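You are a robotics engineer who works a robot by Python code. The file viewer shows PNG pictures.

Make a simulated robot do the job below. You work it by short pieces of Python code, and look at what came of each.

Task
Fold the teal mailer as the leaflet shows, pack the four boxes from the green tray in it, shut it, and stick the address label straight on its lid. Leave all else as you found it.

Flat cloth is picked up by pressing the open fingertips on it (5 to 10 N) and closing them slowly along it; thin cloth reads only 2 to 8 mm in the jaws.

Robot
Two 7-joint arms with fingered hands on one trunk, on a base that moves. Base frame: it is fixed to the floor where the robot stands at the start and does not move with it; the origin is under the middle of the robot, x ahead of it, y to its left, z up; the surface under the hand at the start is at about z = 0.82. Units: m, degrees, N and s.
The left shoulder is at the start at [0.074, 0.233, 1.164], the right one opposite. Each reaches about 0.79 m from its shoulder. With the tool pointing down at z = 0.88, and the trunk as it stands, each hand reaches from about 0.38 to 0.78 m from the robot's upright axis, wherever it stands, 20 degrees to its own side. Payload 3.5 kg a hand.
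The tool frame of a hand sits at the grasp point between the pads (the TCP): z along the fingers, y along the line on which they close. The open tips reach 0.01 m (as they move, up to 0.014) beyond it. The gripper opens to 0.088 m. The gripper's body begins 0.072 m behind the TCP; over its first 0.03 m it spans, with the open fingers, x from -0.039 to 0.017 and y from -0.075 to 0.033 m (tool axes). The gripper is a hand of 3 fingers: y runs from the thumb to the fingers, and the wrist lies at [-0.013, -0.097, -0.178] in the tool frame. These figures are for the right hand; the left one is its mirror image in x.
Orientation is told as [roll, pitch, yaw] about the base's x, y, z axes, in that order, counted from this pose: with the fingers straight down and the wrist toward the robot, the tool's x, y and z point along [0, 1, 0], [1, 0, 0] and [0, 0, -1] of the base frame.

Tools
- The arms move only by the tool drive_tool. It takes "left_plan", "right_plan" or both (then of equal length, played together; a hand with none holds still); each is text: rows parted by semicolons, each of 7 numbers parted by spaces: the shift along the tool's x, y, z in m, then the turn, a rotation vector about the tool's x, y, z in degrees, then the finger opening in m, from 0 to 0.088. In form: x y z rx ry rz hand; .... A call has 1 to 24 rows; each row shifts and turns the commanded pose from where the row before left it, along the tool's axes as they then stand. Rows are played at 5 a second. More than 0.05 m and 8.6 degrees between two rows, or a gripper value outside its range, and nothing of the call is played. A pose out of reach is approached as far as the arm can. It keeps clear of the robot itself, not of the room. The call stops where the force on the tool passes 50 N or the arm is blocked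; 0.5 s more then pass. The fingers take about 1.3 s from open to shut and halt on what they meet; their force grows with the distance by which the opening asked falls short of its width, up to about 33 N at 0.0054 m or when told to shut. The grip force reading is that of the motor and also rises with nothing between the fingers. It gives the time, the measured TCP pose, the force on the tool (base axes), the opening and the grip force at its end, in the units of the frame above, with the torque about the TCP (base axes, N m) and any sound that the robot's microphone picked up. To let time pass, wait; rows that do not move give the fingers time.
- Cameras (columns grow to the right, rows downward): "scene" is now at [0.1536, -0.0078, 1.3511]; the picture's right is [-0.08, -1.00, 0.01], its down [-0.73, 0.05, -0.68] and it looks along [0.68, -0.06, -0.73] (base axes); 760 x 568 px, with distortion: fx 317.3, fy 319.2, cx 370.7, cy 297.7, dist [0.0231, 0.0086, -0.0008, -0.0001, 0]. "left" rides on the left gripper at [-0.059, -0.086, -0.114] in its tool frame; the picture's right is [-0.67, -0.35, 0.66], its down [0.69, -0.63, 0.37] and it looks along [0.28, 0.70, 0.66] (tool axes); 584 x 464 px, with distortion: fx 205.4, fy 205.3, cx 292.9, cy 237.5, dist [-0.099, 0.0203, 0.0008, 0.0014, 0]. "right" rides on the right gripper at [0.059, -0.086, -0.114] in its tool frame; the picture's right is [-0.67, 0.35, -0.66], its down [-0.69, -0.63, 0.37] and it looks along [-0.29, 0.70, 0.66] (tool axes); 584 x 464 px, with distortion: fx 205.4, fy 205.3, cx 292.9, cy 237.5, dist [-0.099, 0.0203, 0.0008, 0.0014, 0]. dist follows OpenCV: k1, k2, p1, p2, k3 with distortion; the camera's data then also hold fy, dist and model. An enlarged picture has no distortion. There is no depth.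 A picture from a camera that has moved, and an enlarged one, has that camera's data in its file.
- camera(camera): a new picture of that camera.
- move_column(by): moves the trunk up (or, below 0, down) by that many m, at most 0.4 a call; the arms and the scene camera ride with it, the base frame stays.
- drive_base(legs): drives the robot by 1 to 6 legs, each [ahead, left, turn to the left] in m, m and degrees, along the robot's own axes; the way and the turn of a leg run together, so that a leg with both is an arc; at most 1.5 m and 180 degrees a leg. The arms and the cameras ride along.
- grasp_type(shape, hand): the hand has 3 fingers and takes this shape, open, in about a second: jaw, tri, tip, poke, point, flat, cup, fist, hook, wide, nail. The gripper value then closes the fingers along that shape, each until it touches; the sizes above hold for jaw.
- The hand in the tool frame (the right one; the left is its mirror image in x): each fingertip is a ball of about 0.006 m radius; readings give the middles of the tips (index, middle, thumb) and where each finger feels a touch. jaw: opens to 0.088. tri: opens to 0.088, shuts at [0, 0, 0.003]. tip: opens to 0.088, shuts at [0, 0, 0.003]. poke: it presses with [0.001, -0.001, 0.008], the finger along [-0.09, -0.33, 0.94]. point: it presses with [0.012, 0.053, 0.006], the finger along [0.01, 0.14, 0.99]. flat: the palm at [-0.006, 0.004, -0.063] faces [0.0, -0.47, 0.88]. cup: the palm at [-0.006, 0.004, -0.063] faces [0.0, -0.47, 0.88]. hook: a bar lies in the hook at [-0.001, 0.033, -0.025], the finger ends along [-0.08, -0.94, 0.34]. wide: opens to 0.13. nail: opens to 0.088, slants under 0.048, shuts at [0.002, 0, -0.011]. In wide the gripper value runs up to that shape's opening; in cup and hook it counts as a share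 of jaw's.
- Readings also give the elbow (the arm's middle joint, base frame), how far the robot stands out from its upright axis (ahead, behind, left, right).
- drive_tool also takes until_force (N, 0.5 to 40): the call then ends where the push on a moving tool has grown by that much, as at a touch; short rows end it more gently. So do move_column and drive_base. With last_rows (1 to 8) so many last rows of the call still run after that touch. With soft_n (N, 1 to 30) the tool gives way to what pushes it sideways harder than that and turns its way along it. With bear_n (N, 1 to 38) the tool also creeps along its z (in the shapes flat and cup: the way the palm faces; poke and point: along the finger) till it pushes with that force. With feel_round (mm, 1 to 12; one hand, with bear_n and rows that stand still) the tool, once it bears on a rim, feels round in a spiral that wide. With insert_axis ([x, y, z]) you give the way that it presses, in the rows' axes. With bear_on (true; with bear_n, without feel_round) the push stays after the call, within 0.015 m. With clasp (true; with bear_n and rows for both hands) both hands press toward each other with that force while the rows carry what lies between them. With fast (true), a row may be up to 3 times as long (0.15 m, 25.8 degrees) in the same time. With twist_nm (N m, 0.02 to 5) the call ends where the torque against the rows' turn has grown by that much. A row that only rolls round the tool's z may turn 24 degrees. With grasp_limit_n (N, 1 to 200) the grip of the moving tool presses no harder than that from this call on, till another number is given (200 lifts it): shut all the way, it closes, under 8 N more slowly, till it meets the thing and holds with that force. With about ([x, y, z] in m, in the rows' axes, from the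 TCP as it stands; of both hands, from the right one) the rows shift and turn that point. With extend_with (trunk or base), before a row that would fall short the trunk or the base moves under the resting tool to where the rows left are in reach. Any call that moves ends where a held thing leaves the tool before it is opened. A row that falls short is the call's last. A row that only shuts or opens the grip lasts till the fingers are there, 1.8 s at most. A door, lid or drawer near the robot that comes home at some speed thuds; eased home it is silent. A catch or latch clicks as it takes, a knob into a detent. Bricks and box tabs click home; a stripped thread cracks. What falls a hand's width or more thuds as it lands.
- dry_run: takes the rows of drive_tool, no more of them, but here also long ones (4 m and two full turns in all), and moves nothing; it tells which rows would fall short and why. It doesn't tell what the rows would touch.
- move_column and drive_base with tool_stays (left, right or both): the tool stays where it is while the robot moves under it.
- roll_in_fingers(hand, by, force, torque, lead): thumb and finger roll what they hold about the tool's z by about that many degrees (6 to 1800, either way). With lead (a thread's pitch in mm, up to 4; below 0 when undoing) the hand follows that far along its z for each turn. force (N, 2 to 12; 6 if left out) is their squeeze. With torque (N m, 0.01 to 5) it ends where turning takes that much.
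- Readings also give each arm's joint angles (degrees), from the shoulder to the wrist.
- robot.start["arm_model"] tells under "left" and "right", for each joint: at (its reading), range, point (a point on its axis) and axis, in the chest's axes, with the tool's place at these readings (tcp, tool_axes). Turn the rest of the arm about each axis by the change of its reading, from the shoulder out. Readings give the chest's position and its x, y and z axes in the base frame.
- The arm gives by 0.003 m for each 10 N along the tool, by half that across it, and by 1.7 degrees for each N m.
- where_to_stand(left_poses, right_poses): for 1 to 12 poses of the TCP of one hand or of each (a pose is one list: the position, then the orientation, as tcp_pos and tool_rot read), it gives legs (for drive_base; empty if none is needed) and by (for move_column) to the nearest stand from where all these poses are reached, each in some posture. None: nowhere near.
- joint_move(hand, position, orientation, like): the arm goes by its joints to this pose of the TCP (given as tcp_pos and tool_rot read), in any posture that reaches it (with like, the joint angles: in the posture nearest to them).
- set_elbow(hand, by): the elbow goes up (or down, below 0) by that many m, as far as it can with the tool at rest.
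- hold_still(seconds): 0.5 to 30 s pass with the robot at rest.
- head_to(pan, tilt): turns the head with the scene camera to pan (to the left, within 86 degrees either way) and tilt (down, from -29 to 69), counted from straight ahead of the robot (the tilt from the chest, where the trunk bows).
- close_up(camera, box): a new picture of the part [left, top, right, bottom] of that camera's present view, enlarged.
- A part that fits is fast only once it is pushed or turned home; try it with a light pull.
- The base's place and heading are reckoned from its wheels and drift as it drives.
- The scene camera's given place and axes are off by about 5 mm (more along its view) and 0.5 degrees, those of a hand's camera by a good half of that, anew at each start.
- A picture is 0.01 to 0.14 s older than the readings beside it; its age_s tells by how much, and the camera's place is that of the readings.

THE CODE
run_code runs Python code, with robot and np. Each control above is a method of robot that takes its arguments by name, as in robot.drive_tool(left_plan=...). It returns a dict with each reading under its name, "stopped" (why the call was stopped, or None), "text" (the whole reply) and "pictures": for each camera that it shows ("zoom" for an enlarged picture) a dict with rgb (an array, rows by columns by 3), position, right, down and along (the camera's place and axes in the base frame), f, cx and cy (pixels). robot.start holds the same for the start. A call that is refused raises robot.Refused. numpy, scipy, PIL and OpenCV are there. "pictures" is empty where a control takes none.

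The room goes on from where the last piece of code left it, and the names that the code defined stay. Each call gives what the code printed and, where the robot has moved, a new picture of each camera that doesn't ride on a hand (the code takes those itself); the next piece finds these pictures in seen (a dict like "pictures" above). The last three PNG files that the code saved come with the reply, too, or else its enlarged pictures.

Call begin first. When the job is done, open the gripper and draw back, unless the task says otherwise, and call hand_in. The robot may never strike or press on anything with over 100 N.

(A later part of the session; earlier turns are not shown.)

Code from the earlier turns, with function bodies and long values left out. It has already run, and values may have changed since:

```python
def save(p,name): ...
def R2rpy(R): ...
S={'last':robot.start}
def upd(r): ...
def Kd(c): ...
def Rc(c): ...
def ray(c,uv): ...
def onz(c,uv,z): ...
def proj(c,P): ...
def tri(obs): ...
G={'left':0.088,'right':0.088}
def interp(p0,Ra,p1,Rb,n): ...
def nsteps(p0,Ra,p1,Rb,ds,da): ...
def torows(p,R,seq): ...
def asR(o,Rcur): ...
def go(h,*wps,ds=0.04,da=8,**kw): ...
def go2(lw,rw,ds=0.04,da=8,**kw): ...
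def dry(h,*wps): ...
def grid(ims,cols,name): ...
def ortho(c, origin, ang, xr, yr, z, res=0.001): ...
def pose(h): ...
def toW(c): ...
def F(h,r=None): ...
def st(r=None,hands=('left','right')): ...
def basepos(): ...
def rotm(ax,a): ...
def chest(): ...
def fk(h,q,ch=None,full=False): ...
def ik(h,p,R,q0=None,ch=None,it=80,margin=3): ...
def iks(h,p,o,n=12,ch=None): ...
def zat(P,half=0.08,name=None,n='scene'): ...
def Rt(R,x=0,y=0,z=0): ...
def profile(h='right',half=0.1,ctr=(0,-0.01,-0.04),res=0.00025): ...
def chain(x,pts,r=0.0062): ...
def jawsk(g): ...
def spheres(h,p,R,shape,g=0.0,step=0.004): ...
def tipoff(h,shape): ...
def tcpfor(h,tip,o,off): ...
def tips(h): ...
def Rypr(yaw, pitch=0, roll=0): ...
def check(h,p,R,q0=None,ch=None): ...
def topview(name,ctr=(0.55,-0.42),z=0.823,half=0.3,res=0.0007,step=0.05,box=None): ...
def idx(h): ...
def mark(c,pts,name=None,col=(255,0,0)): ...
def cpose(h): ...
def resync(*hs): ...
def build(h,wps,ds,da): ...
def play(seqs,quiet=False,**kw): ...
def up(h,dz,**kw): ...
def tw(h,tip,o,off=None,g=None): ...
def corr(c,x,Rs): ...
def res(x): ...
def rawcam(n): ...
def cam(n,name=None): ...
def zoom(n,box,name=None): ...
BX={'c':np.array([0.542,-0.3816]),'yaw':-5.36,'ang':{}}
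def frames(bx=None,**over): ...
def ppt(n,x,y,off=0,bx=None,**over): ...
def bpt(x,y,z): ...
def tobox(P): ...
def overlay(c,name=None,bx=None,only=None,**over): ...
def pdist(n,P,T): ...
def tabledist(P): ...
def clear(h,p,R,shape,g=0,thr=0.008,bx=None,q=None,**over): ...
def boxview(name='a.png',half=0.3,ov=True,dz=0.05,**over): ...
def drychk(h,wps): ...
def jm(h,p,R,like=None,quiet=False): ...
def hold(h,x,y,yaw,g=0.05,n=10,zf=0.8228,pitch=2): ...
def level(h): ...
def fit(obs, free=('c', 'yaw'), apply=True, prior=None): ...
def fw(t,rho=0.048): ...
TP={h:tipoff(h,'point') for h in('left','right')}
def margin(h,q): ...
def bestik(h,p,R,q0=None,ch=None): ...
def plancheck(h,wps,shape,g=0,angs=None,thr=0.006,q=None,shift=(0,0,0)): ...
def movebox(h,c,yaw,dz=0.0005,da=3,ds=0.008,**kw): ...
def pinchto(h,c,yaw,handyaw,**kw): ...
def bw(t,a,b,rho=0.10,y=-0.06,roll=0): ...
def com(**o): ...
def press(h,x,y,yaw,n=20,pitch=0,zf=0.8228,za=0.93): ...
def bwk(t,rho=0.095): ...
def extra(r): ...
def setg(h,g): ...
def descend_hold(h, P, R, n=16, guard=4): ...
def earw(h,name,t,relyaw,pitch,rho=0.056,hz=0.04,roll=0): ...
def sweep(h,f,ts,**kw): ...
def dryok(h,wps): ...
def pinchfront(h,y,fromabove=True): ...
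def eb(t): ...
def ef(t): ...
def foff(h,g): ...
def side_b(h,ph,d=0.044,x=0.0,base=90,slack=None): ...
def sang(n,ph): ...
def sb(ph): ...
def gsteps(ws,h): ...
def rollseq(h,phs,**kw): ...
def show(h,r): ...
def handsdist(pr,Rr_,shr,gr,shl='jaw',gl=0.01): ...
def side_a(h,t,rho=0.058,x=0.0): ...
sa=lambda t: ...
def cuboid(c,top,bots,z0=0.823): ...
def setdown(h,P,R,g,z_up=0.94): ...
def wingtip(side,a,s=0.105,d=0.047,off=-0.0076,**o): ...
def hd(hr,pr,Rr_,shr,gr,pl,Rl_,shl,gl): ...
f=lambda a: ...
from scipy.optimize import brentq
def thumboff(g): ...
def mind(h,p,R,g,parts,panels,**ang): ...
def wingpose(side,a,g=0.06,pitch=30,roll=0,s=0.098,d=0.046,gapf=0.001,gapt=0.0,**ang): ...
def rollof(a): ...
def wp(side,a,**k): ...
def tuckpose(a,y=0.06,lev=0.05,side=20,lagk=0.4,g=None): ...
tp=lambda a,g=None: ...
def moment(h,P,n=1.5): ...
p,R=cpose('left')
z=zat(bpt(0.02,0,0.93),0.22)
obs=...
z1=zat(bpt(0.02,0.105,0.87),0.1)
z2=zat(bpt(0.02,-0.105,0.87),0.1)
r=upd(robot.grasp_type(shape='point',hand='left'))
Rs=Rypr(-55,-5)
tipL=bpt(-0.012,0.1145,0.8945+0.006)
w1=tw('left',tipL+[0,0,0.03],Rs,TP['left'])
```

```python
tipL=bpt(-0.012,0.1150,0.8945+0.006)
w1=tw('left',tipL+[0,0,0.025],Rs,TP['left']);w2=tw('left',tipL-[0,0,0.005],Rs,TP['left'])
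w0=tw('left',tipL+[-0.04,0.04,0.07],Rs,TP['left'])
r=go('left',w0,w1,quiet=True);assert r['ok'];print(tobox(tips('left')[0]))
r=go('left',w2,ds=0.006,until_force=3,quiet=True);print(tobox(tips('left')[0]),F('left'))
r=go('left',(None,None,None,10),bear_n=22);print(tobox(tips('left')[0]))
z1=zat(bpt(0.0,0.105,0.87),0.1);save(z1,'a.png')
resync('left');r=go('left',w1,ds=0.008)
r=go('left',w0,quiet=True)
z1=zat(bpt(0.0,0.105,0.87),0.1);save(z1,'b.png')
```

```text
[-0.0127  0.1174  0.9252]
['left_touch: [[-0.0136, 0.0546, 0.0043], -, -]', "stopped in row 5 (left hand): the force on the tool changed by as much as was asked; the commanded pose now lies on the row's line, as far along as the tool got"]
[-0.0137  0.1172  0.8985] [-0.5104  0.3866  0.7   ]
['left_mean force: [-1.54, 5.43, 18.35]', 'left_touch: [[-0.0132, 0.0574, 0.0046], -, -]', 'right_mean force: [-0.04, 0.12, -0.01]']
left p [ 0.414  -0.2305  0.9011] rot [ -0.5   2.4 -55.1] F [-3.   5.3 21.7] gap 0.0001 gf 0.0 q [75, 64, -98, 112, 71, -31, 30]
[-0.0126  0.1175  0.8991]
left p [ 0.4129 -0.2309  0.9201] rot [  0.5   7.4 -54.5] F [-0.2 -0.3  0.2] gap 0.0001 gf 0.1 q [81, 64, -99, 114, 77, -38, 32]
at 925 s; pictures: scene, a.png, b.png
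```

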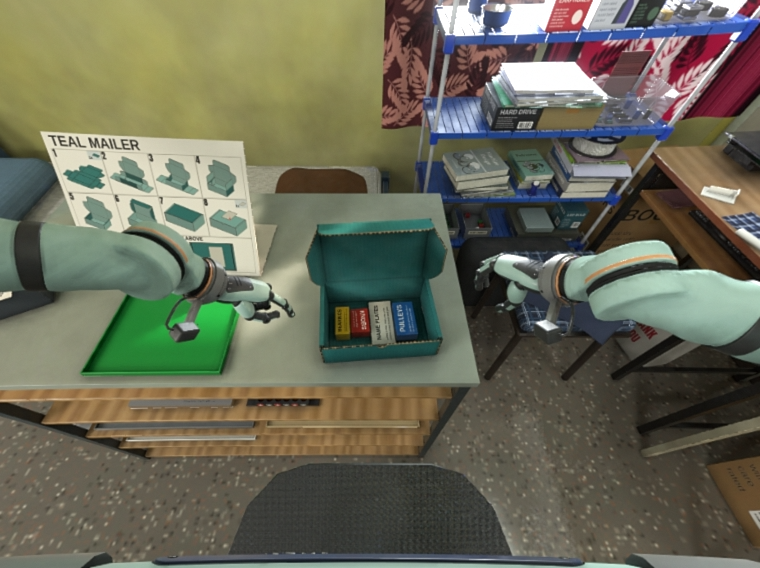

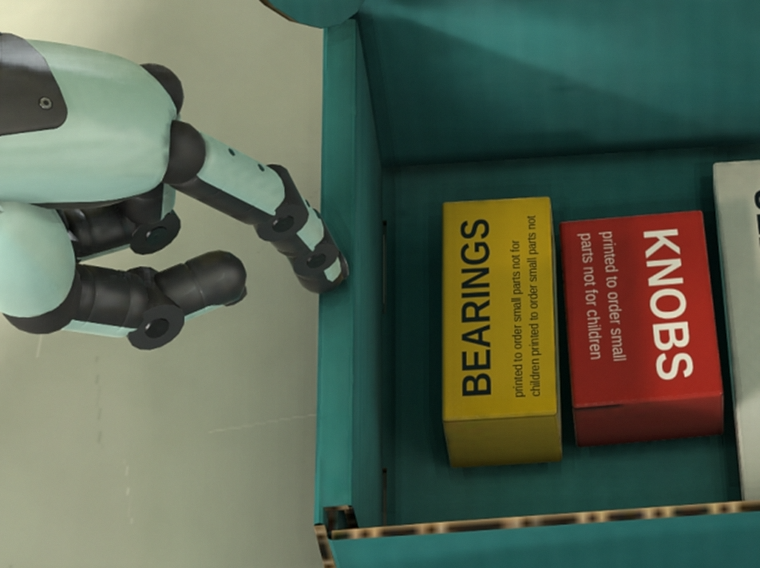

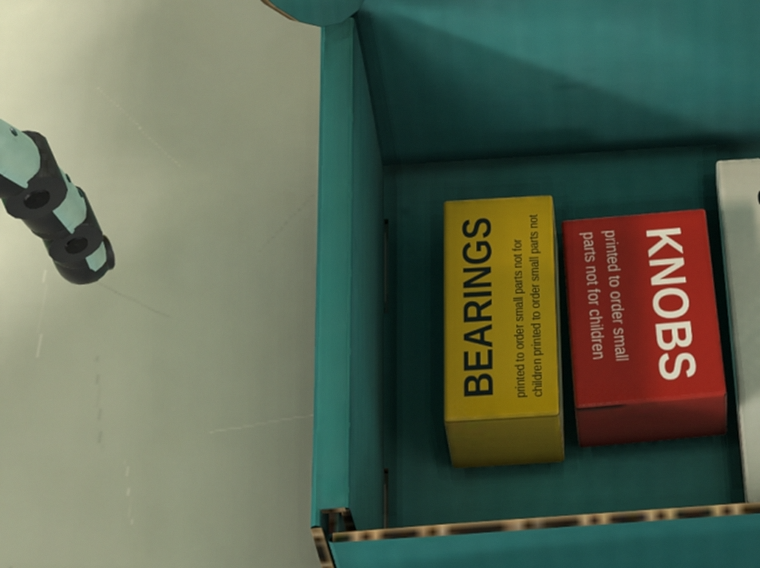

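```python
r=go('left',([0.42,-0.18,1.06],Rypr(-30,5)),quiet=True)
r=upd(robot.grasp_type(shape='jaw',hand='left'));G['left']=0.088;resync('left')
gc=0.048
def lidrot(l):
    # rotation that takes the upright, square lid to the lid at angle l
    Rl=frames(lid=l)['lid'][0];Rv=frames(lid=0,back=90)['lid'][0];return Rl@Rv.T
def cup0(side,pitch=-4,roll=20,s=0.110,d=0.038,a=98,gapf=0.001):
    h='right' if side=='R' else 'left';sg=1 if side=='R' else -1;l=BX['ang']['lid']
    Rl,tl=frames()['lid'];offt=-0.0078
    for it in range(3):
        tip=wingtip(side,a,s,d,offt)
        def mk(yaw):
            R=lidrot(l)@Rypr(BX['yaw']+sg*yaw,pitch,sg*roll);return tip-R@thumboff(gc),R
        def fn(yaw):
            p,R=mk(yaw);sp,lab=spheres(h,p,R,'jaw',gc);m=(lab<2)
            Q=(sp[m,:3]-tl)@Rl;ins=Q[:,0]<0.298+0.003
            return (-Q[ins,2]-sp[m,3][ins]-0.0014).min()-gapf
        y=brentq(fn,5,70);p,R=mk(y)
        offt+=mind(h,p,R,gc,[2],['wing'+side],**{'wing'+side:a})
    print(side,round(y,1),round(offt,4))
    return Rl.T@(p-tl),Rl.T@R
CUP={s:cup0(s) for s in 'LR'}
def cup(side,l,out=0,upw=0,back=0):
    sg=1 if side=='L' else -1;Rl,tl=frames(lid=l)['lid'];p,R=CUP[side]
    return (tl+Rl@(p+[upw,sg*out,-back]),Rl@R,gc)
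l0=BX['ang']['lid']
for side,h in [('L','left'),('R','right')]:
    Ws=[cup(side,l0,0.028,0.05,0.004),cup(side,l0,0.028,0,0.004),cup(side,l0),cup(side,25),cup(side,45),cup(side,58),cup(side,58,0.03,0,0.01)]
    an=[{},{}]+[{'lid':l,'wingL':98,'wingR':98} for l in [l0,25,45,58]]+[{'lid':58,'wingL':90,'wingR':90}]
    plancheck(h,Ws,'jaw',gc,an,q=S['last'][h+'_joint angles'],thr=0.012)
print([hd('',*cup('R',l)[:2],'jaw',gc,*cup('L',l)[:2],'jaw',gc) for l in [1,30,58]])
```

```text
L 32.0 -0.0073
R 32.0 -0.0073
0 e0.000 [89, 57, -88, 86, 125, -49, 31] elb [0.29 0.02 1.28] ['index-lid 8', 'index-tuck 8']
1 e0.000 [84, 55, -89, 85, 120, -44, 29] elb [0.29 0.01 1.26] ['index-lid 5', 'index-wingL 7', 'thumb-wingL 9']
2 e0.000 [86, 52, -91, 85, 117, -42, 34] elb [ 0.3  -0.    1.26] ['index-lid 1', 'middle-lid 8', 'index-tuck 10', 'thumb-tuck 6', 'thumb-wingL 0']
3 e0.000 [78, 60, -89, 113, 45, -38, 84] elb [0.27 0.04 1.24] ['index-lid 1', 'middle-lid 8', 'index-tuck 10', 'thumb-tuck 6', 'thumb-wingL 0']
4 e0.000 [58, 58, -79, 123, 9, -55, 97] elb [0.24 0.06 1.16] ['index-lid 1', 'middle-lid 8', 'index-tuck 10', 'thumb-tuck 6', 'thumb-wingL 0']
5 e0.000 [46, 54, -79, 123, -15, -60, 101] elb [0.21 0.06 1.11] ['index-lid 1', 'middle-lid 8', 'index-tuck 10', 'thumb-tuck 6', 'thumb-wingL 0']
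6 e0.000 [46, 60, -78, 124, -17, -55, 103] elb [0.2  0.08 1.13] ['index-lid 11', 'index-wingL 12']
0 e0.000 [69, 46, -50, 72, 118, -81, 27] elb [ 0.3  -0.76  1.19] ['index-lid 8', 'index-tuck 8']
1 e0.000 [64, 44, -50, 72, 114, -76, 22] elb [ 0.29 -0.76  1.16] ['index-lid 5', 'index-wingR 7', 'thumb-wingR 8']
2 e0.000 [65, 42, -52, 74, 112, -74, 26] elb [ 0.3  -0.75  1.16] ['index-lid 1', 'middle-lid 8', 'index-tuck 10', 'thumb-tuck 6', 'thumb-wingR 0']
3 e0.000 [49, 53, -49, 105, 76, -52, 33] elb [ 0.24 -0.82  1.13] ['index-lid 1', 'middle-lid 8', 'index-tuck 10', 'thumb-tuck 6', 'thumb-wingR 0']
4 e0.000 [30, 51, -42, 117, 40, -39, 35] elb [ 0.17 -0.83  1.07] ['index-lid 1', 'middle-lid 8', 'index-tuck 10', 'thumb-tuck 6', 'thumb-wingR 0']
5 e0.000 [16, 45, -37, 117, 18, -26, 28] elb [ 0.11 -0.82  1.02] ['index-lid 1', 'middle-lid 8', 'index-tuck 10', 'thumb-tuck 6', 'thumb-wingR 0']
6 e0.000 [17, 51, -36, 117, 21, -21, 28] elb [ 0.12 -0.84  1.04] ['index-lid 11', 'index-wingR 12']
[(np.float64(0.134), 'index', 'index'), (np.float64(0.134), 'index', 'index'), (np.float64(0.134), 'index', 'index')]
at 928 s; pictures: scene
```

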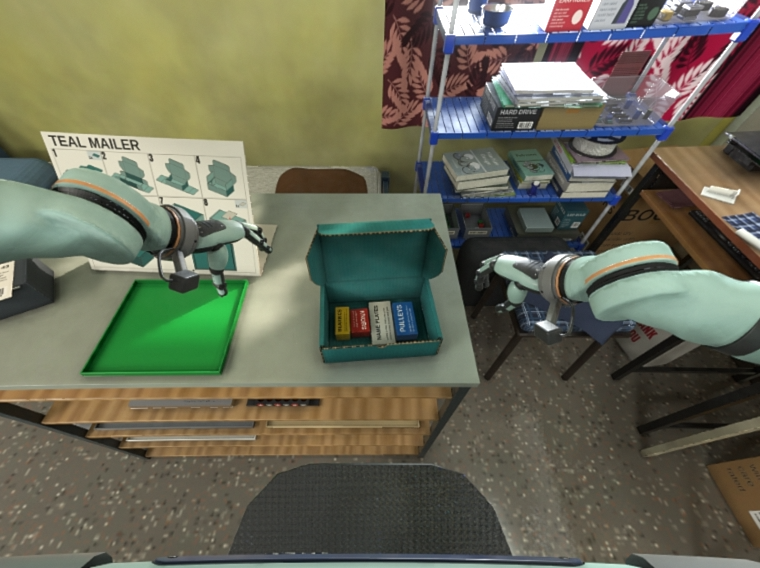

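```python
z=zat(bpt(0.02,0,0.93),0.22);overlay(z,'c.png')
def both(f,**kw): return go2([f('L')],[f('R')],**kw)
r=go2([cup('L',l0,0.09,0.02,0.005)],[cup('R',l0,0.09,0.02,0.005)],quiet=True);print(r['ok'])
r=go2([cup('L',l0,0.03,0,0.005)],[cup('R',l0,0.03,0,0.005)],ds=0.012,until_force=3,quiet=True);print(r['ok'],r.get('left_touch'),r.get('right_touch'))
z=boxview('a.png',0.24,True,0.12)
c=cam('left');overlay(c,'b.png',only=['lid','tuck','wingL','wingR'])
```

```text
True
True None None
at 937 s; pictures: scene, c.png, a.png, b.png
```

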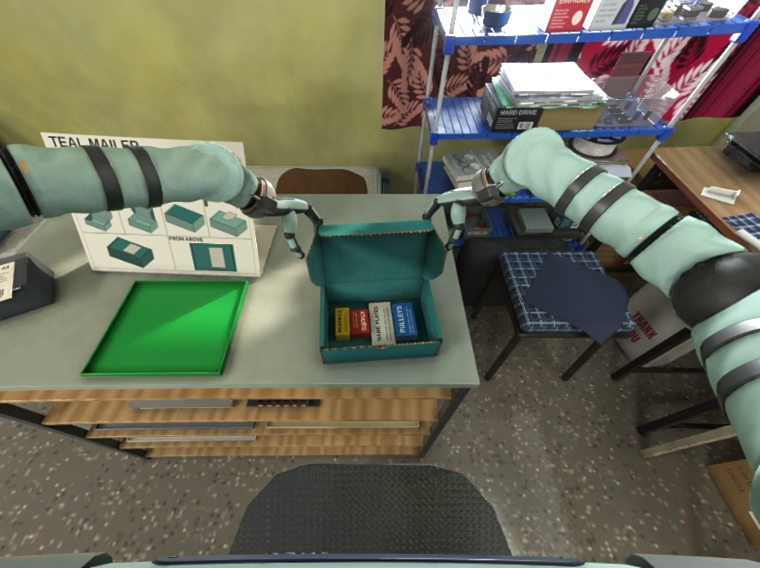

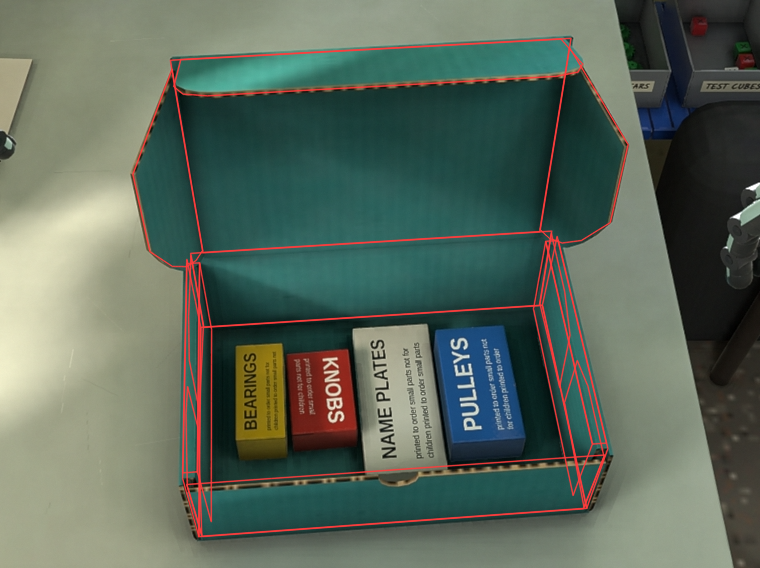

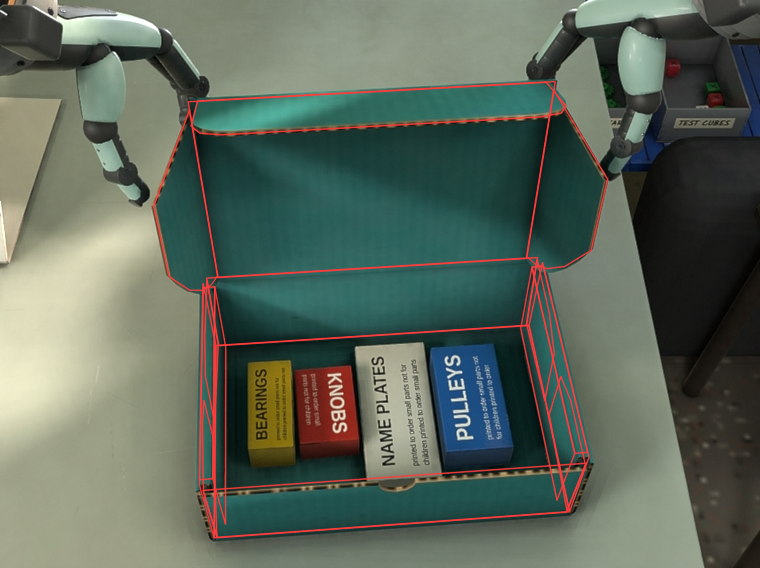

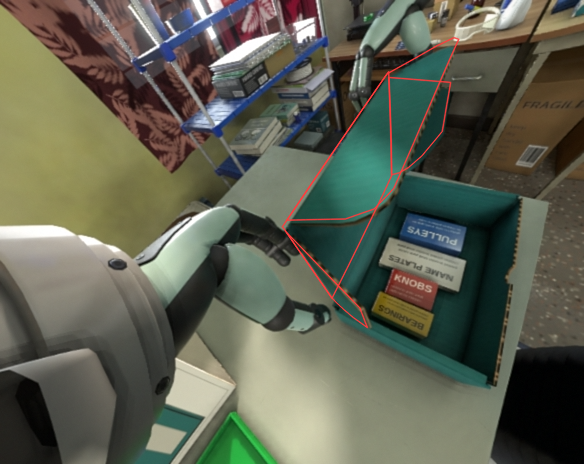

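```python
r=go2([cup('L',l0,0.012,0,0.003),cup('L',l0)],[cup('R',l0,0.012,0,0.003),cup('R',l0)],ds=0.006,until_force=7,quiet=True);print(r['ok'],r.get('left_touch'),r.get('right_touch'),F('left'),F('right'))
z=boxview('a.png',0.24,True,0.12,wingL=98,wingR=98)
assert r['ok']
r=go2([cup('L',l) for l in [7,13]],[cup('R',l) for l in [7,13]],ds=0.008,da=3,until_force=6,quiet=True);print(r['ok'],r.get('left_touch'),r.get('right_touch'),F('left'),F('right'))
z=boxview('b.png',0.24,True,0.12,wingL=98,wingR=98,lid=13)
```

```text
True [None, None, [-0.0035, -0.0275, 0.0037]] [None, None, [0.0033, -0.0283, 0.0035]] [-0.368   1.4542  0.5   ] [ 0.1986 -1.6002 -0.3   ]
True [None, None, [-0.0045, -0.0255, 0.0041]] [None, None, [0.0043, -0.0262, 0.0034]] [1.0407 0.7791 1.    ] [ 0.1238 -0.897   0.5   ]
at 940 s; pictures: scene, a.png, b.png
```

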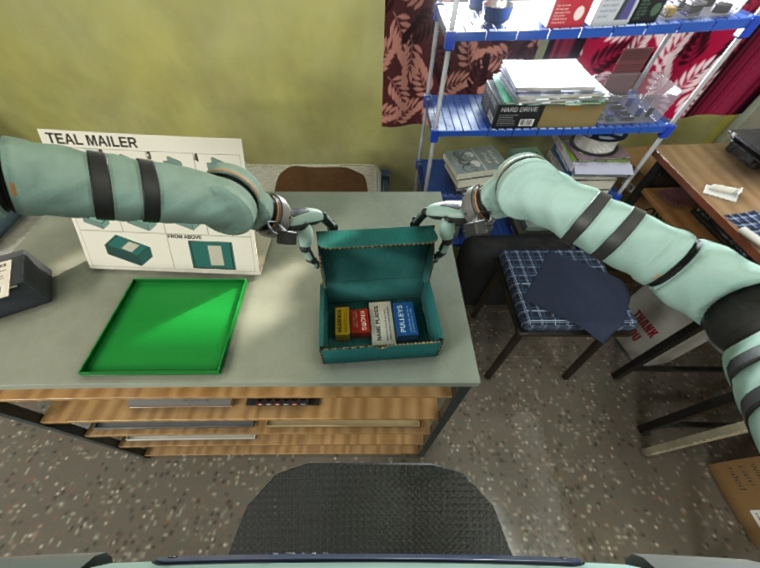

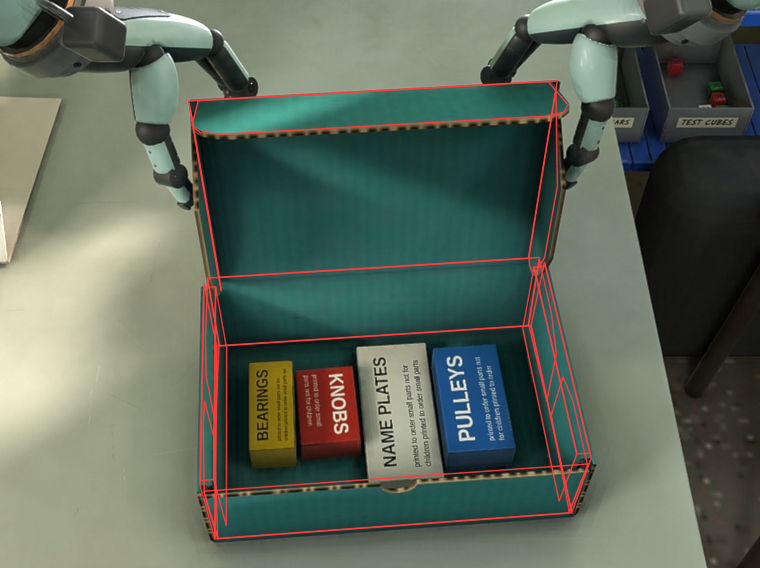

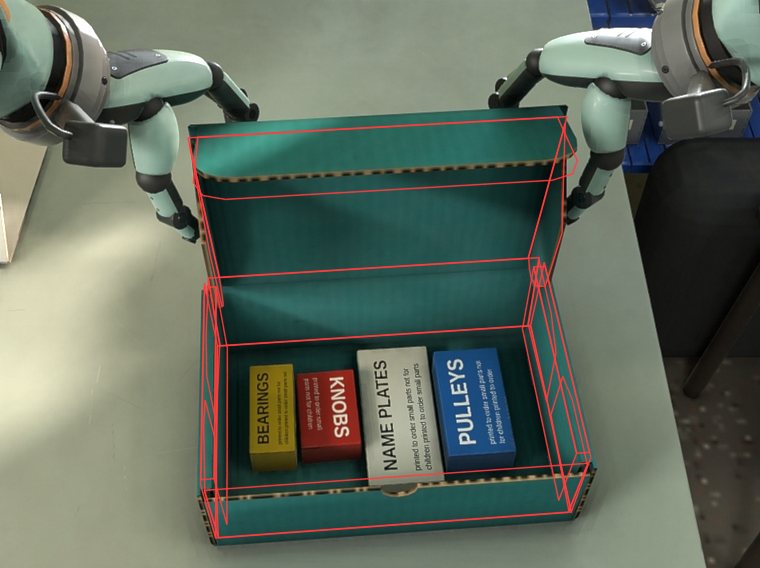

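```python
r=go2([cup('L',13,-0.004)],[cup('R',13,-0.004)],ds=0.002,until_force=6,quiet=True)
r=upd(robot.hold_still(seconds=1.0));print(r['left_mean force'],r['right_mean force'],r.get('left_touch'),r.get('right_touch'))
z1=zat(bpt(0.05,0.105,0.91),0.07);save(z1,'a.png')
z2=zat(bpt(0.05,-0.105,0.91),0.07);save(z2,'b.png')
z=zat(bpt(0.02,0,0.93),0.22);save(z,'c.png')
```

```text
[0.58, 1.33, 0.24] [-0.18, -1.96, 0.99] [None, None, [-0.0043, -0.0268, 0.0028]] [None, None, [0.0043, -0.0273, 0.0025]]
at 942 s; pictures: scene, a.png, b.png, c.png
```

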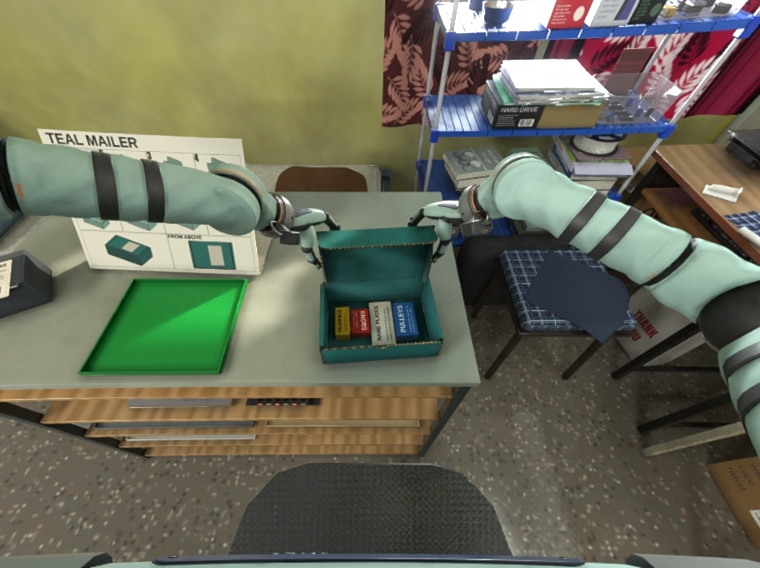

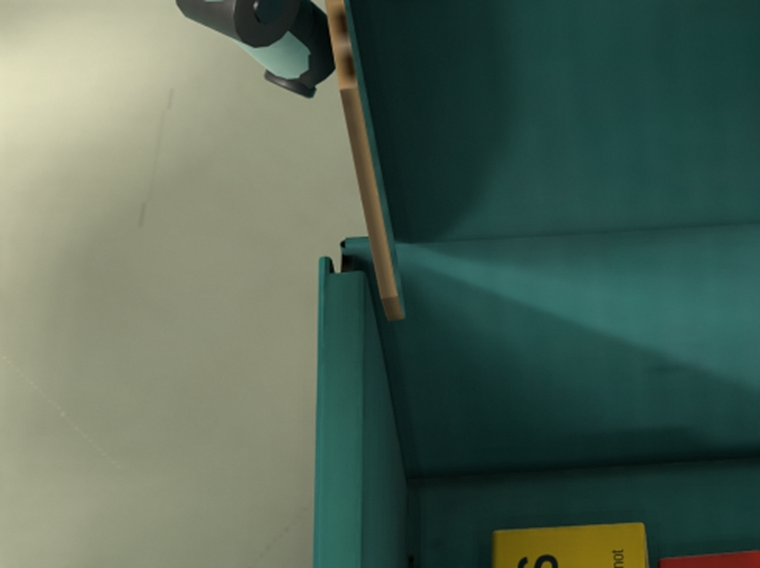

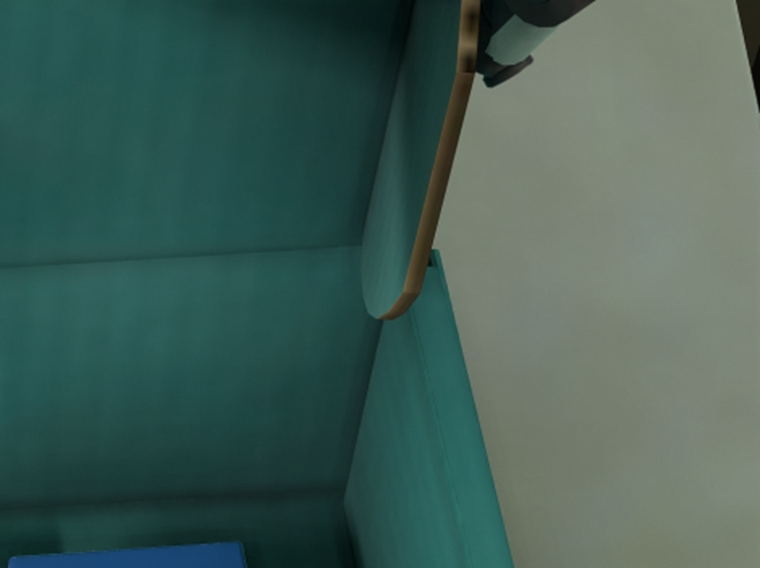

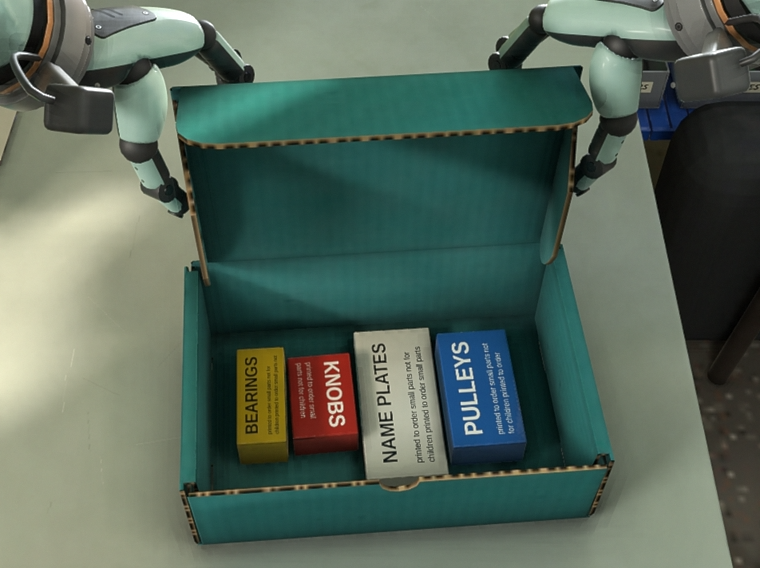

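```python
BX['c']=BX['c']+np.array([-0.002,-0.0005])
ls=[19,25,32]
r=go2([cup('L',l,-0.004) for l in ls],[cup('R',l,-0.004) for l in ls],ds=0.008,da=3,until_force=6,quiet=True);print(r['ok'])
r=upd(robot.hold_still(seconds=0.6));print(r['left_mean force'],r['right_mean force'],r.get('left_touch'),r.get('right_touch'))
z=boxview('a.png',0.22,True,0.1,wingL=97,wingR=97,lid=30)
```

```text
True
[0.93, 1.7, 1.76] [0.14, -0.89, 1.39] [[-0.0067, 0.0211, 0.0041], None, [-0.0036, -0.0219, 0.0039]] [[0.0072, 0.0218, 0.0045], None, [0.0028, -0.025, 0.0035]]
at 945 s; pictures: scene, a.png
```

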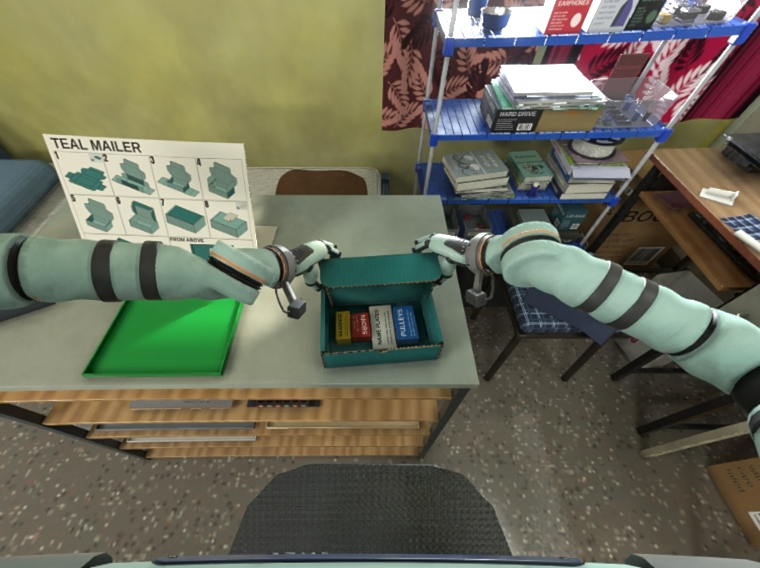

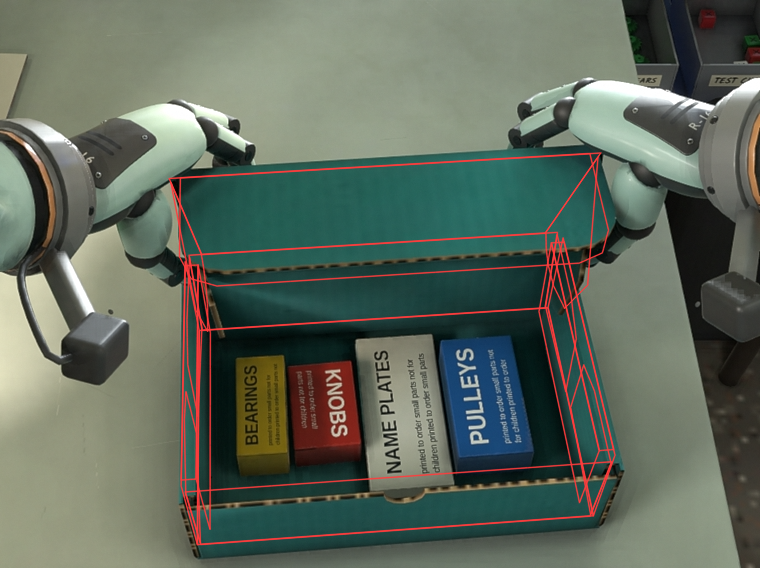

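```python
BX['ang'].update(lid=26,wingL=97,wingR=97)
obs=[(z,'floor',-0.079,0.118,np.array([197,558]),-0.0014),(z,'floor',-0.079,-0.118,np.array([599,526]),-0.0014),
(z,'lid',0.298,0.108,np.array([170,170]),-0.0014),(z,'lid',0.298,-0.108,np.array([601,146]),-0.0014),
(z,'tuck',0.364,0.085,np.array([212,273])),(z,'tuck',0.364,-0.085,np.array([584,252]))]
fit(obs,('c','yaw','lid','tuck'))
Rl,tl=frames()['lid']
for h in ['left','right']: print((tips(h)-tl)@Rl-[0.149,0,0])
print([(tw_-tl)@Rl-[0.149,0,0] for tw_ in [cup('L',BX['ang']['lid'],-0.004)[0],pose('left')[0]]])
overlay(z,'a.png')
```

```text
fit [ 0.4509 -0.3976] 5.2 {'front': np.float64(87.8), 'back': np.float64(84.7), 'lid': np.float64(27.4), 'earBR': np.float64(90.5), 'earFR': 89, 'earBL': 89, 'earFL': 88, 'outL': 90, 'spL': 90.0, 'inL': 90.0, 'outR': 90, 'spR': 90.0, 'inR': 90.0, 'wingL': 97, 'wingR': 97, 'tuck': np.float64(66.5)} res [ 0.5 -0.5 -1.6  0.9 -0.5  0.7  0.4 -0.3  1.8  0.3 -0.6 -0.8]
[[ 0.1054  0.0725 -0.0026]
 [ 0.1018  0.0844 -0.008 ]
 [ 0.1036  0.1033  0.0364]]
[[ 0.1044 -0.0704 -0.0026]
 [ 0.0989 -0.0827 -0.01  ]
 [ 0.1017 -0.1055  0.0402]]
[array([0.1104, 0.09  , 0.0128]), array([0.1068, 0.0905, 0.0153])]
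at 945 s; pictures: a.png
```

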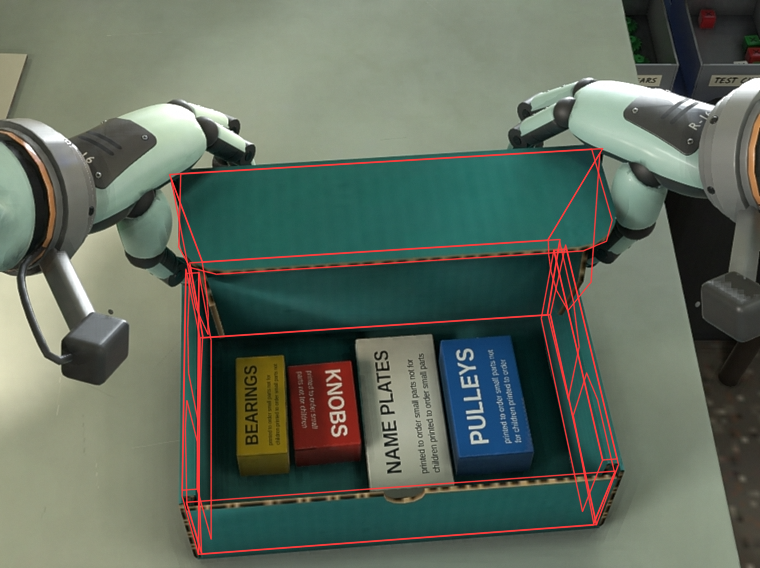

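```python
for ls in [[35,40,45],[50,55,59]]:
    r=go2([cup('L',l,-0.001,-0.004) for l in ls],[cup('R',l,-0.001,-0.004) for l in ls],ds=0.008,da=3,until_force=6,quiet=True);print(r['ok'])
    ok=r['ok']
    r=upd(robot.hold_still(seconds=0.6));print(r['left_mean force'],r['right_mean force'],r.get('left_touch'),r.get('right_touch'))
    if not ok: break
z=boxview('a.png',0.22,True,0.08,wingL=97,wingR=97,lid=56)
c=cam('left');overlay(c,'b.png',wingL=97,wingR=97,lid=56,only=['lid','tuck','wingL','wingR','front','outL'])
```

```text
True
[-0.09, 1.06, 0.73] [0.47, -1.28, 2.11] [[-0.0075, 0.0209, 0.0045], None, [-0.0042, -0.0234, 0.0039]] [[0.0064, 0.0228, 0.0037], None, [0.0043, -0.0262, 0.0035]]
True
[-0.2, 1.16, 1.67] [-0.49, -1.41, 1.65] [[-0.0068, 0.0206, 0.0038], None, [-0.0032, -0.0227, 0.0043]] [[0.0073, 0.0232, 0.0047], None, [0.0041, -0.0263, 0.0038]]
at 950 s; pictures: scene, a.png, b.png
```

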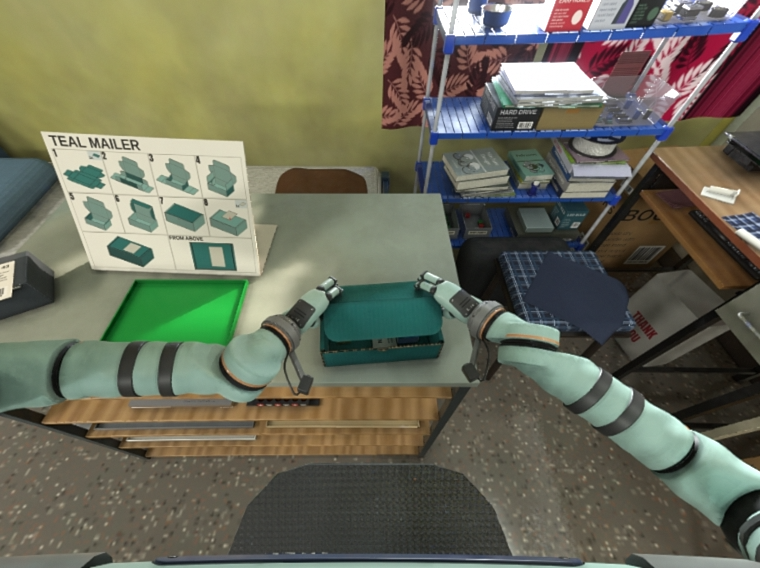

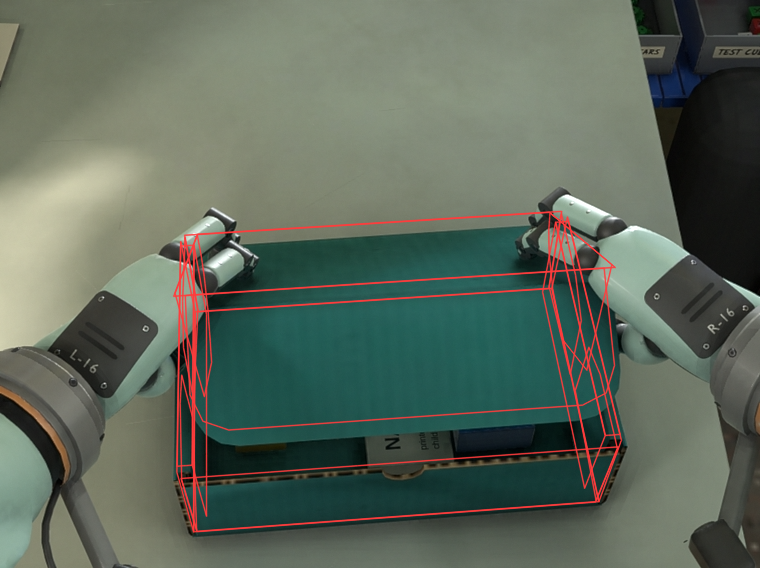

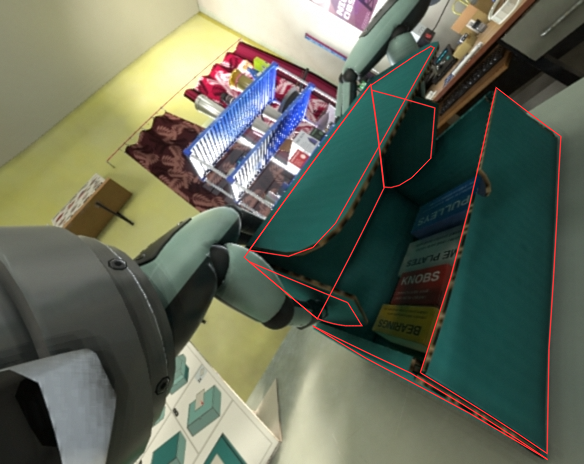

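```python
r=go2([cup('L',59,0.012,-0.004)],[cup('R',59,0.012,-0.004)],ds=0.004,until_force=6,quiet=True);print(r['ok'])
r=upd(robot.hold_still(seconds=1.0));print(r['left_mean force'],r['right_mean force'],r.get('left_touch'),r.get('right_touch'))
r=go('left',cup('L',59,0.03,-0.004,0.012),cup('L',59,0.08,0.0,0.03),ds=0.015,quiet=True)
r=upd(robot.hold_still(seconds=1.5));print(r['left_mean force'],r['right_mean force'],r.get('left_touch'),r.get('right_touch'))
z=zat(bpt(0.0,0,0.90),0.2);save(z,'a.png')
cl=cam('left');save(cl,'b.png')
cr=cam('right');save(cr,'c.png')
```

```text
True
[-0.22, -0.09, -0.01] [0.75, -0.28, 0.7] None [[0.008, 0.0272, 0.0038], None, None]
[-0.07, 0.03, 0.05] [1.02, 0.12, 1.69] None [[0.007, 0.0262, 0.004], None, None]
at 956 s; pictures: scene, a.png, b.png, c.png
```

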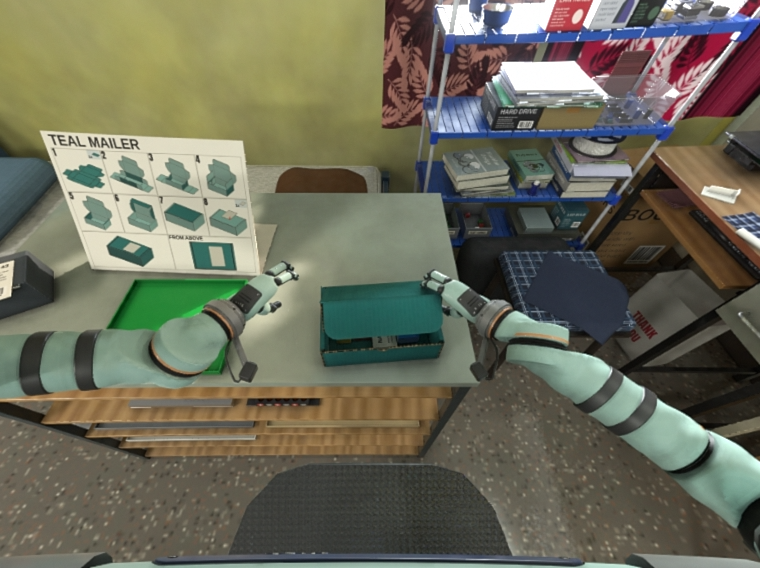

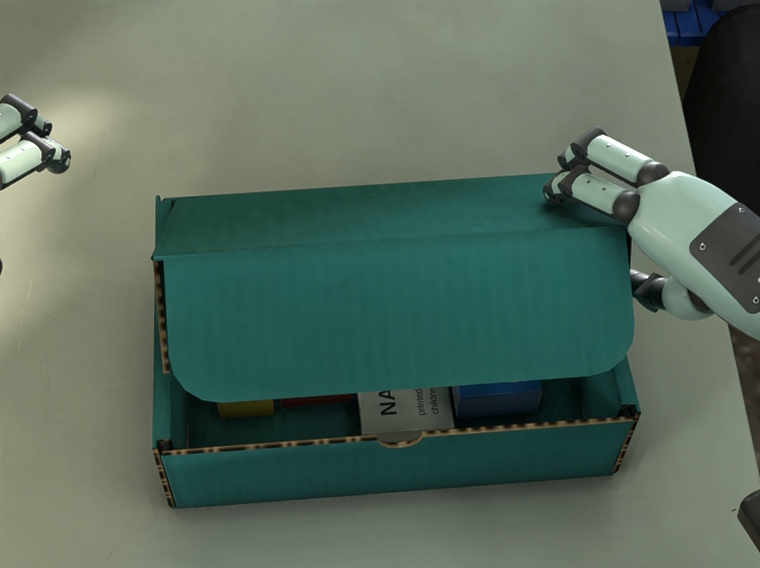

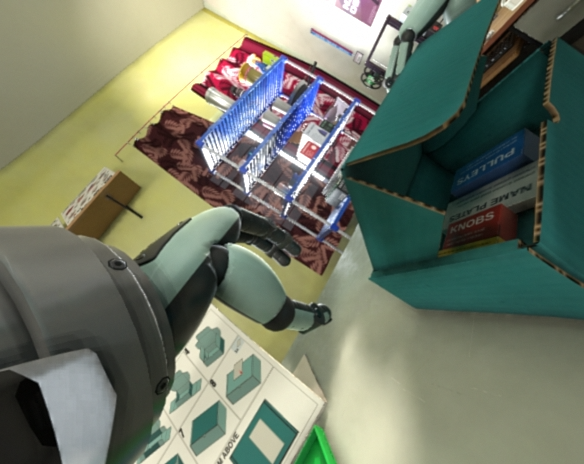

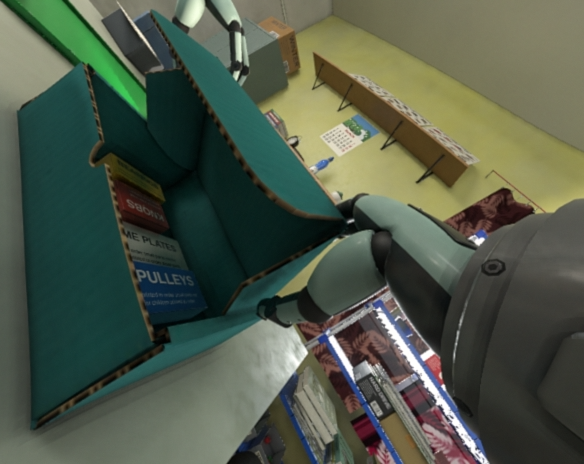

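```python
BX['ang'].update(lid=50,back=91,wingL=89,wingR=89,tuck=68)
A=np.array
obs=[(z,'floor',-0.079,0.118,A([171,508]),-0.0014),(z,'floor',-0.079,-0.118,A([616,474]),-0.0014),
(z,'lid',0.149,0.108,A([173,198]),-0.0014),(z,'lid',0.298,0.108,A([153,259]),-0.0014),
(z,'tuck',0.364,0.085,A([205,401]),-0.0014),(z,'tuck',0.364,-0.085,A([594,375]),-0.0014),
(z,'front',-0.149,0.1158,A([160,453])),(z,'front',-0.149,-0.1158,A([636,420])),
(cl,'lid',0.298,0.108,A([343,168]),-0.0014),(cl,'wingL',0.271,0.17,A([443,214])),
(cr,'tuck',0.298,-0.1025,A([340,220])),(cr,'wingR',0.271,-0.17,A([243,283])),(cr,'front',-0.149,-0.1158,A([150,340])),(cr,'floor',-0.079,-0.118,A([34,427]),-0.0014)]
fit(obs,('c','yaw','back','lid','tuck','front'))
overlay(z,'a.png',only=['lid','tuck','front','back']);overlay(cl,'b.png',only=['lid','tuck','front','back','wingL']);overlay(cr,'c.png',only=['lid','tuck','front','back','wingR'])
Rl,tl=frames()['lid'];print((tips('right')-tl)@Rl-[0.149,0,0])
print(tobox(ppt('lid',0.149,0)),tobox(ppt('lid',0.298,0)),tobox(ppt('tuck',0.364,0)),tobox(ppt('front',-0.149,0)))
```

```text
fit [ 0.4506 -0.3968] 5.5 {'front': np.float64(84.8), 'back': np.float64(93.5), 'lid': np.float64(44.8), 'earBR': np.float64(90.5), 'earFR': 89, 'earBL': 89, 'earFL': 88, 'outL': 90, 'spL': 90.0, 'inL': 90.0, 'outR': 90, 'spR': 90.0, 'inR': 90.0, 'wingL': 89, 'wingR': 89, 'tuck': np.float64(71.9)} res [ 1.   0.1 -3.6 -0.3  1.2 -0.8 -1.8 -2.3  2.4  1.1  0.8 -0.3 -0.3  0.7 -2.3 -1.1 -4.4 -0.3  1.4 -3.3 -2.6  1.9 -3.   2.3 -0.3  1.7 -0.8 -0.9]
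[[ 0.0941 -0.0872 -0.0029]
 [ 0.0895 -0.098  -0.0115]
 [ 0.0926 -0.1225  0.0441]]
[ 0.0731 -0.      0.8929] [-0.0382 -0.      0.992 ] [-0.0952 -0.      0.9588] [-0.084  -0.      0.8927]
at 956 s; pictures: a.png, b.png, c.png
```

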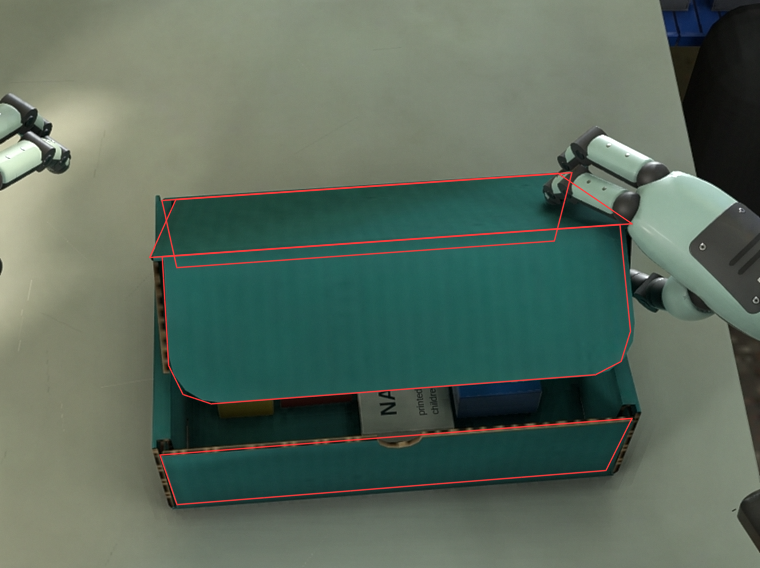

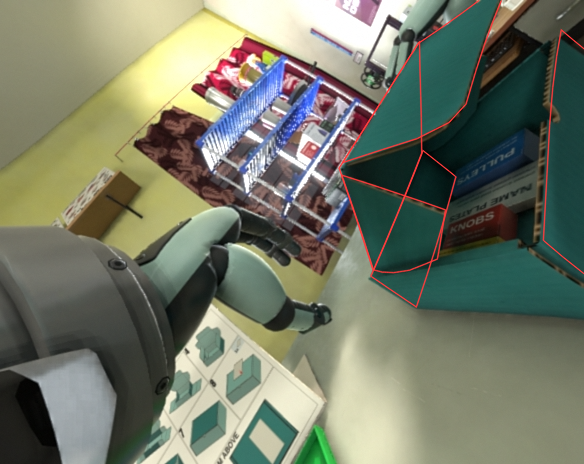

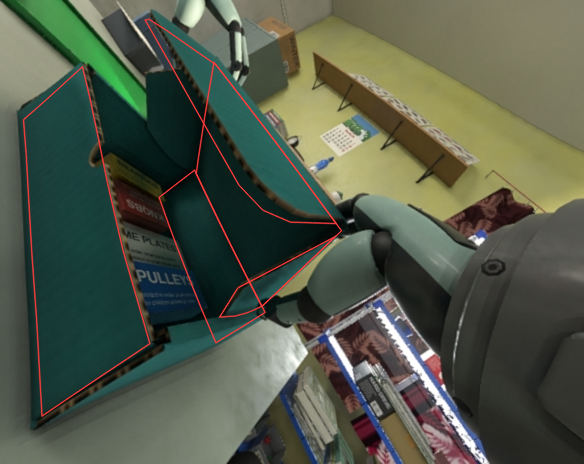

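```python
BX['ang'].update(back=92.5,lid=47.5,tuck=68,front=86)
gf=0.052
def frontcup(th,a,back,y=-0.015,lev=0.036,gapt=0.0,gapf=0.0):
    ang=dict(back=back,lid=180-back-th,tuck=a)
    tip=ppt('tuck',0.298+lev,y,-0.0076-gapt,**ang);Rl,tl=frames(**ang)['lid']
    def mk(pt):
        R=Rypr(BX['yaw'],pt);return tip-R@thumboff(gf),R
    def fn(pt):
        p,R=mk(pt);f=p+R@foff('right',gf);return -((f-tl)@Rl)[2]-0.0070-gapf
    pt=brentq(fn,-30,85);p,R=mk(pt);f=(p+R@foff('right',gf)-tl)@Rl
    return (p,R,gf),ang,round(pt),round(f[0]-0.149,3),np.round(tobox(ppt('tuck',0.364,0,**ang))[[0,2]],4)
PATH=[(40,68,92.5),(37,80,92),(34,92,89),(31,100,87),(27,102,86),(23,100,86),(19,96,86)]
FC=[frontcup(*p) for p in PATH]
for f in FC: print(f[2:])
plancheck('right',[f[0] for f in FC],'jaw',gf,[f[1] for f in FC],q=S['last']['right_joint angles'],thr=0.01)
RB=Rypr(BX['yaw']-93,0);PB=bpt(0.0945,-0.012,0.882)
plancheck('left',[(PB,RB)],'jaw',0.08,q=S['last']['left_joint angles'],thr=0.02)
print([hd('',f[0][0],f[0][1],'jaw',gf,PB,RB,'jaw',0.08) for f in FC])
CL=cup('L',49.5,0.012,-0.014)
plancheck('left',[CL],'jaw',gc,q=S['last']['left_joint angles'],thr=0.02)
print(hd('',FC[0][0][0],FC[0][0][1],'jaw',gf,CL[0],CL[1],'jaw',gc))
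print(tobox(cup('R',49.5,0.012,-0.014)[0]),tobox(pose('right')[0]))
```

```text
(-4, np.float64(0.117), array([-0.098 ,  0.9577]))
(3, np.float64(0.113), array([-0.0923,  0.9376]))
(9, np.float64(0.108), array([-0.0798,  0.9203]))
(12, np.float64(0.103), array([-0.0701,  0.908 ]))
(16, np.float64(0.102), array([-0.0674,  0.8967]))
(20, np.float64(0.103), array([-0.0695,  0.8867]))
(24, np.float64(0.106), array([-0.0732,  0.877 ]))
0 e0.000 [27, -6, -24, 116, 43, -140, 76] elb [ 0.16 -0.57  0.97] ['index-lid -0', 'middle-lid -1', 'thumb-tuck 1']
1 e0.000 [25, 2, -32, 120, 36, -128, 77] elb [ 0.16 -0.61  0.96] ['index-lid -1', 'middle-lid -1', 'thumb-tuck 1']
2 e0.000 [25, 8, -38, 120, 30, -118, 78] elb [ 0.16 -0.64  0.96] ['index-lid -1', 'middle-lid -1', 'thumb-tuck 1']
3 e0.000 [24, 12, -41, 120, 24, -111, 79] elb [ 0.16 -0.66  0.96] ['index-lid -1', 'middle-lid -1', 'thumb-tuck 1']
4 e0.000 [23, 15, -45, 120, 18, -105, 81] elb [ 0.15 -0.67  0.96] ['index-lid -1', 'middle-lid -1', 'thumb-tuck 0']
5 e0.000 [22, 17, -49, 121, 11, -100, 84] elb [ 0.14 -0.68  0.96] ['index-lid -1', 'middle-lid -1', 'thumb-tuck 1']
6 e0.000 [21, 20, -53, 121, 4, -96, 86] elb [ 0.14 -0.7   0.96] ['index-lid -1', 'middle-lid -1', 'thumb-tuck 1']
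0 e0.000 [92, 11, -131, 39, -6, 51, 77] elb [ 0.33 -0.2   1.21] ['thumb-back 14', 'index-back 5', 'middle-back 18', 'thumb-lid 14', 'index-lid 5', 'middle-lid 19']
[(np.float64(0.076), 'index', 'camera'), (np.float64(0.078), 'index', 'camera'), (np.float64(0.074), 'middle', 'palm'), (np.float64(0.071), 'middle', 'palm'), (np.float64(0.073), 'middle', 'palm'), (np.float64(0.079), 'middle', 'palm'), (np.float64(0.086), 'middle', 'palm')]
0 e0.000 [47, 56, -81, 124, -17, -61, 104] elb [0.21 0.07 1.11] ['index-lid -2', 'middle-lid 5', 'palm-lid 9', 'index-tuck 8', 'thumb-tuck 20', 'palm-tuck 10', 'thumb-outL 20', 'thumb-spL 20', 'thumb-wingL 6', 'index-wingL 10', 'middle-wingL 10', 'palm-wingL 14']
(np.float64(0.086), 'index', 'index')
[-0.0095 -0.106   0.9421] [-0.0099 -0.1072  0.943 ]
at 956 s; pictures: none, as the robot has not moved
```

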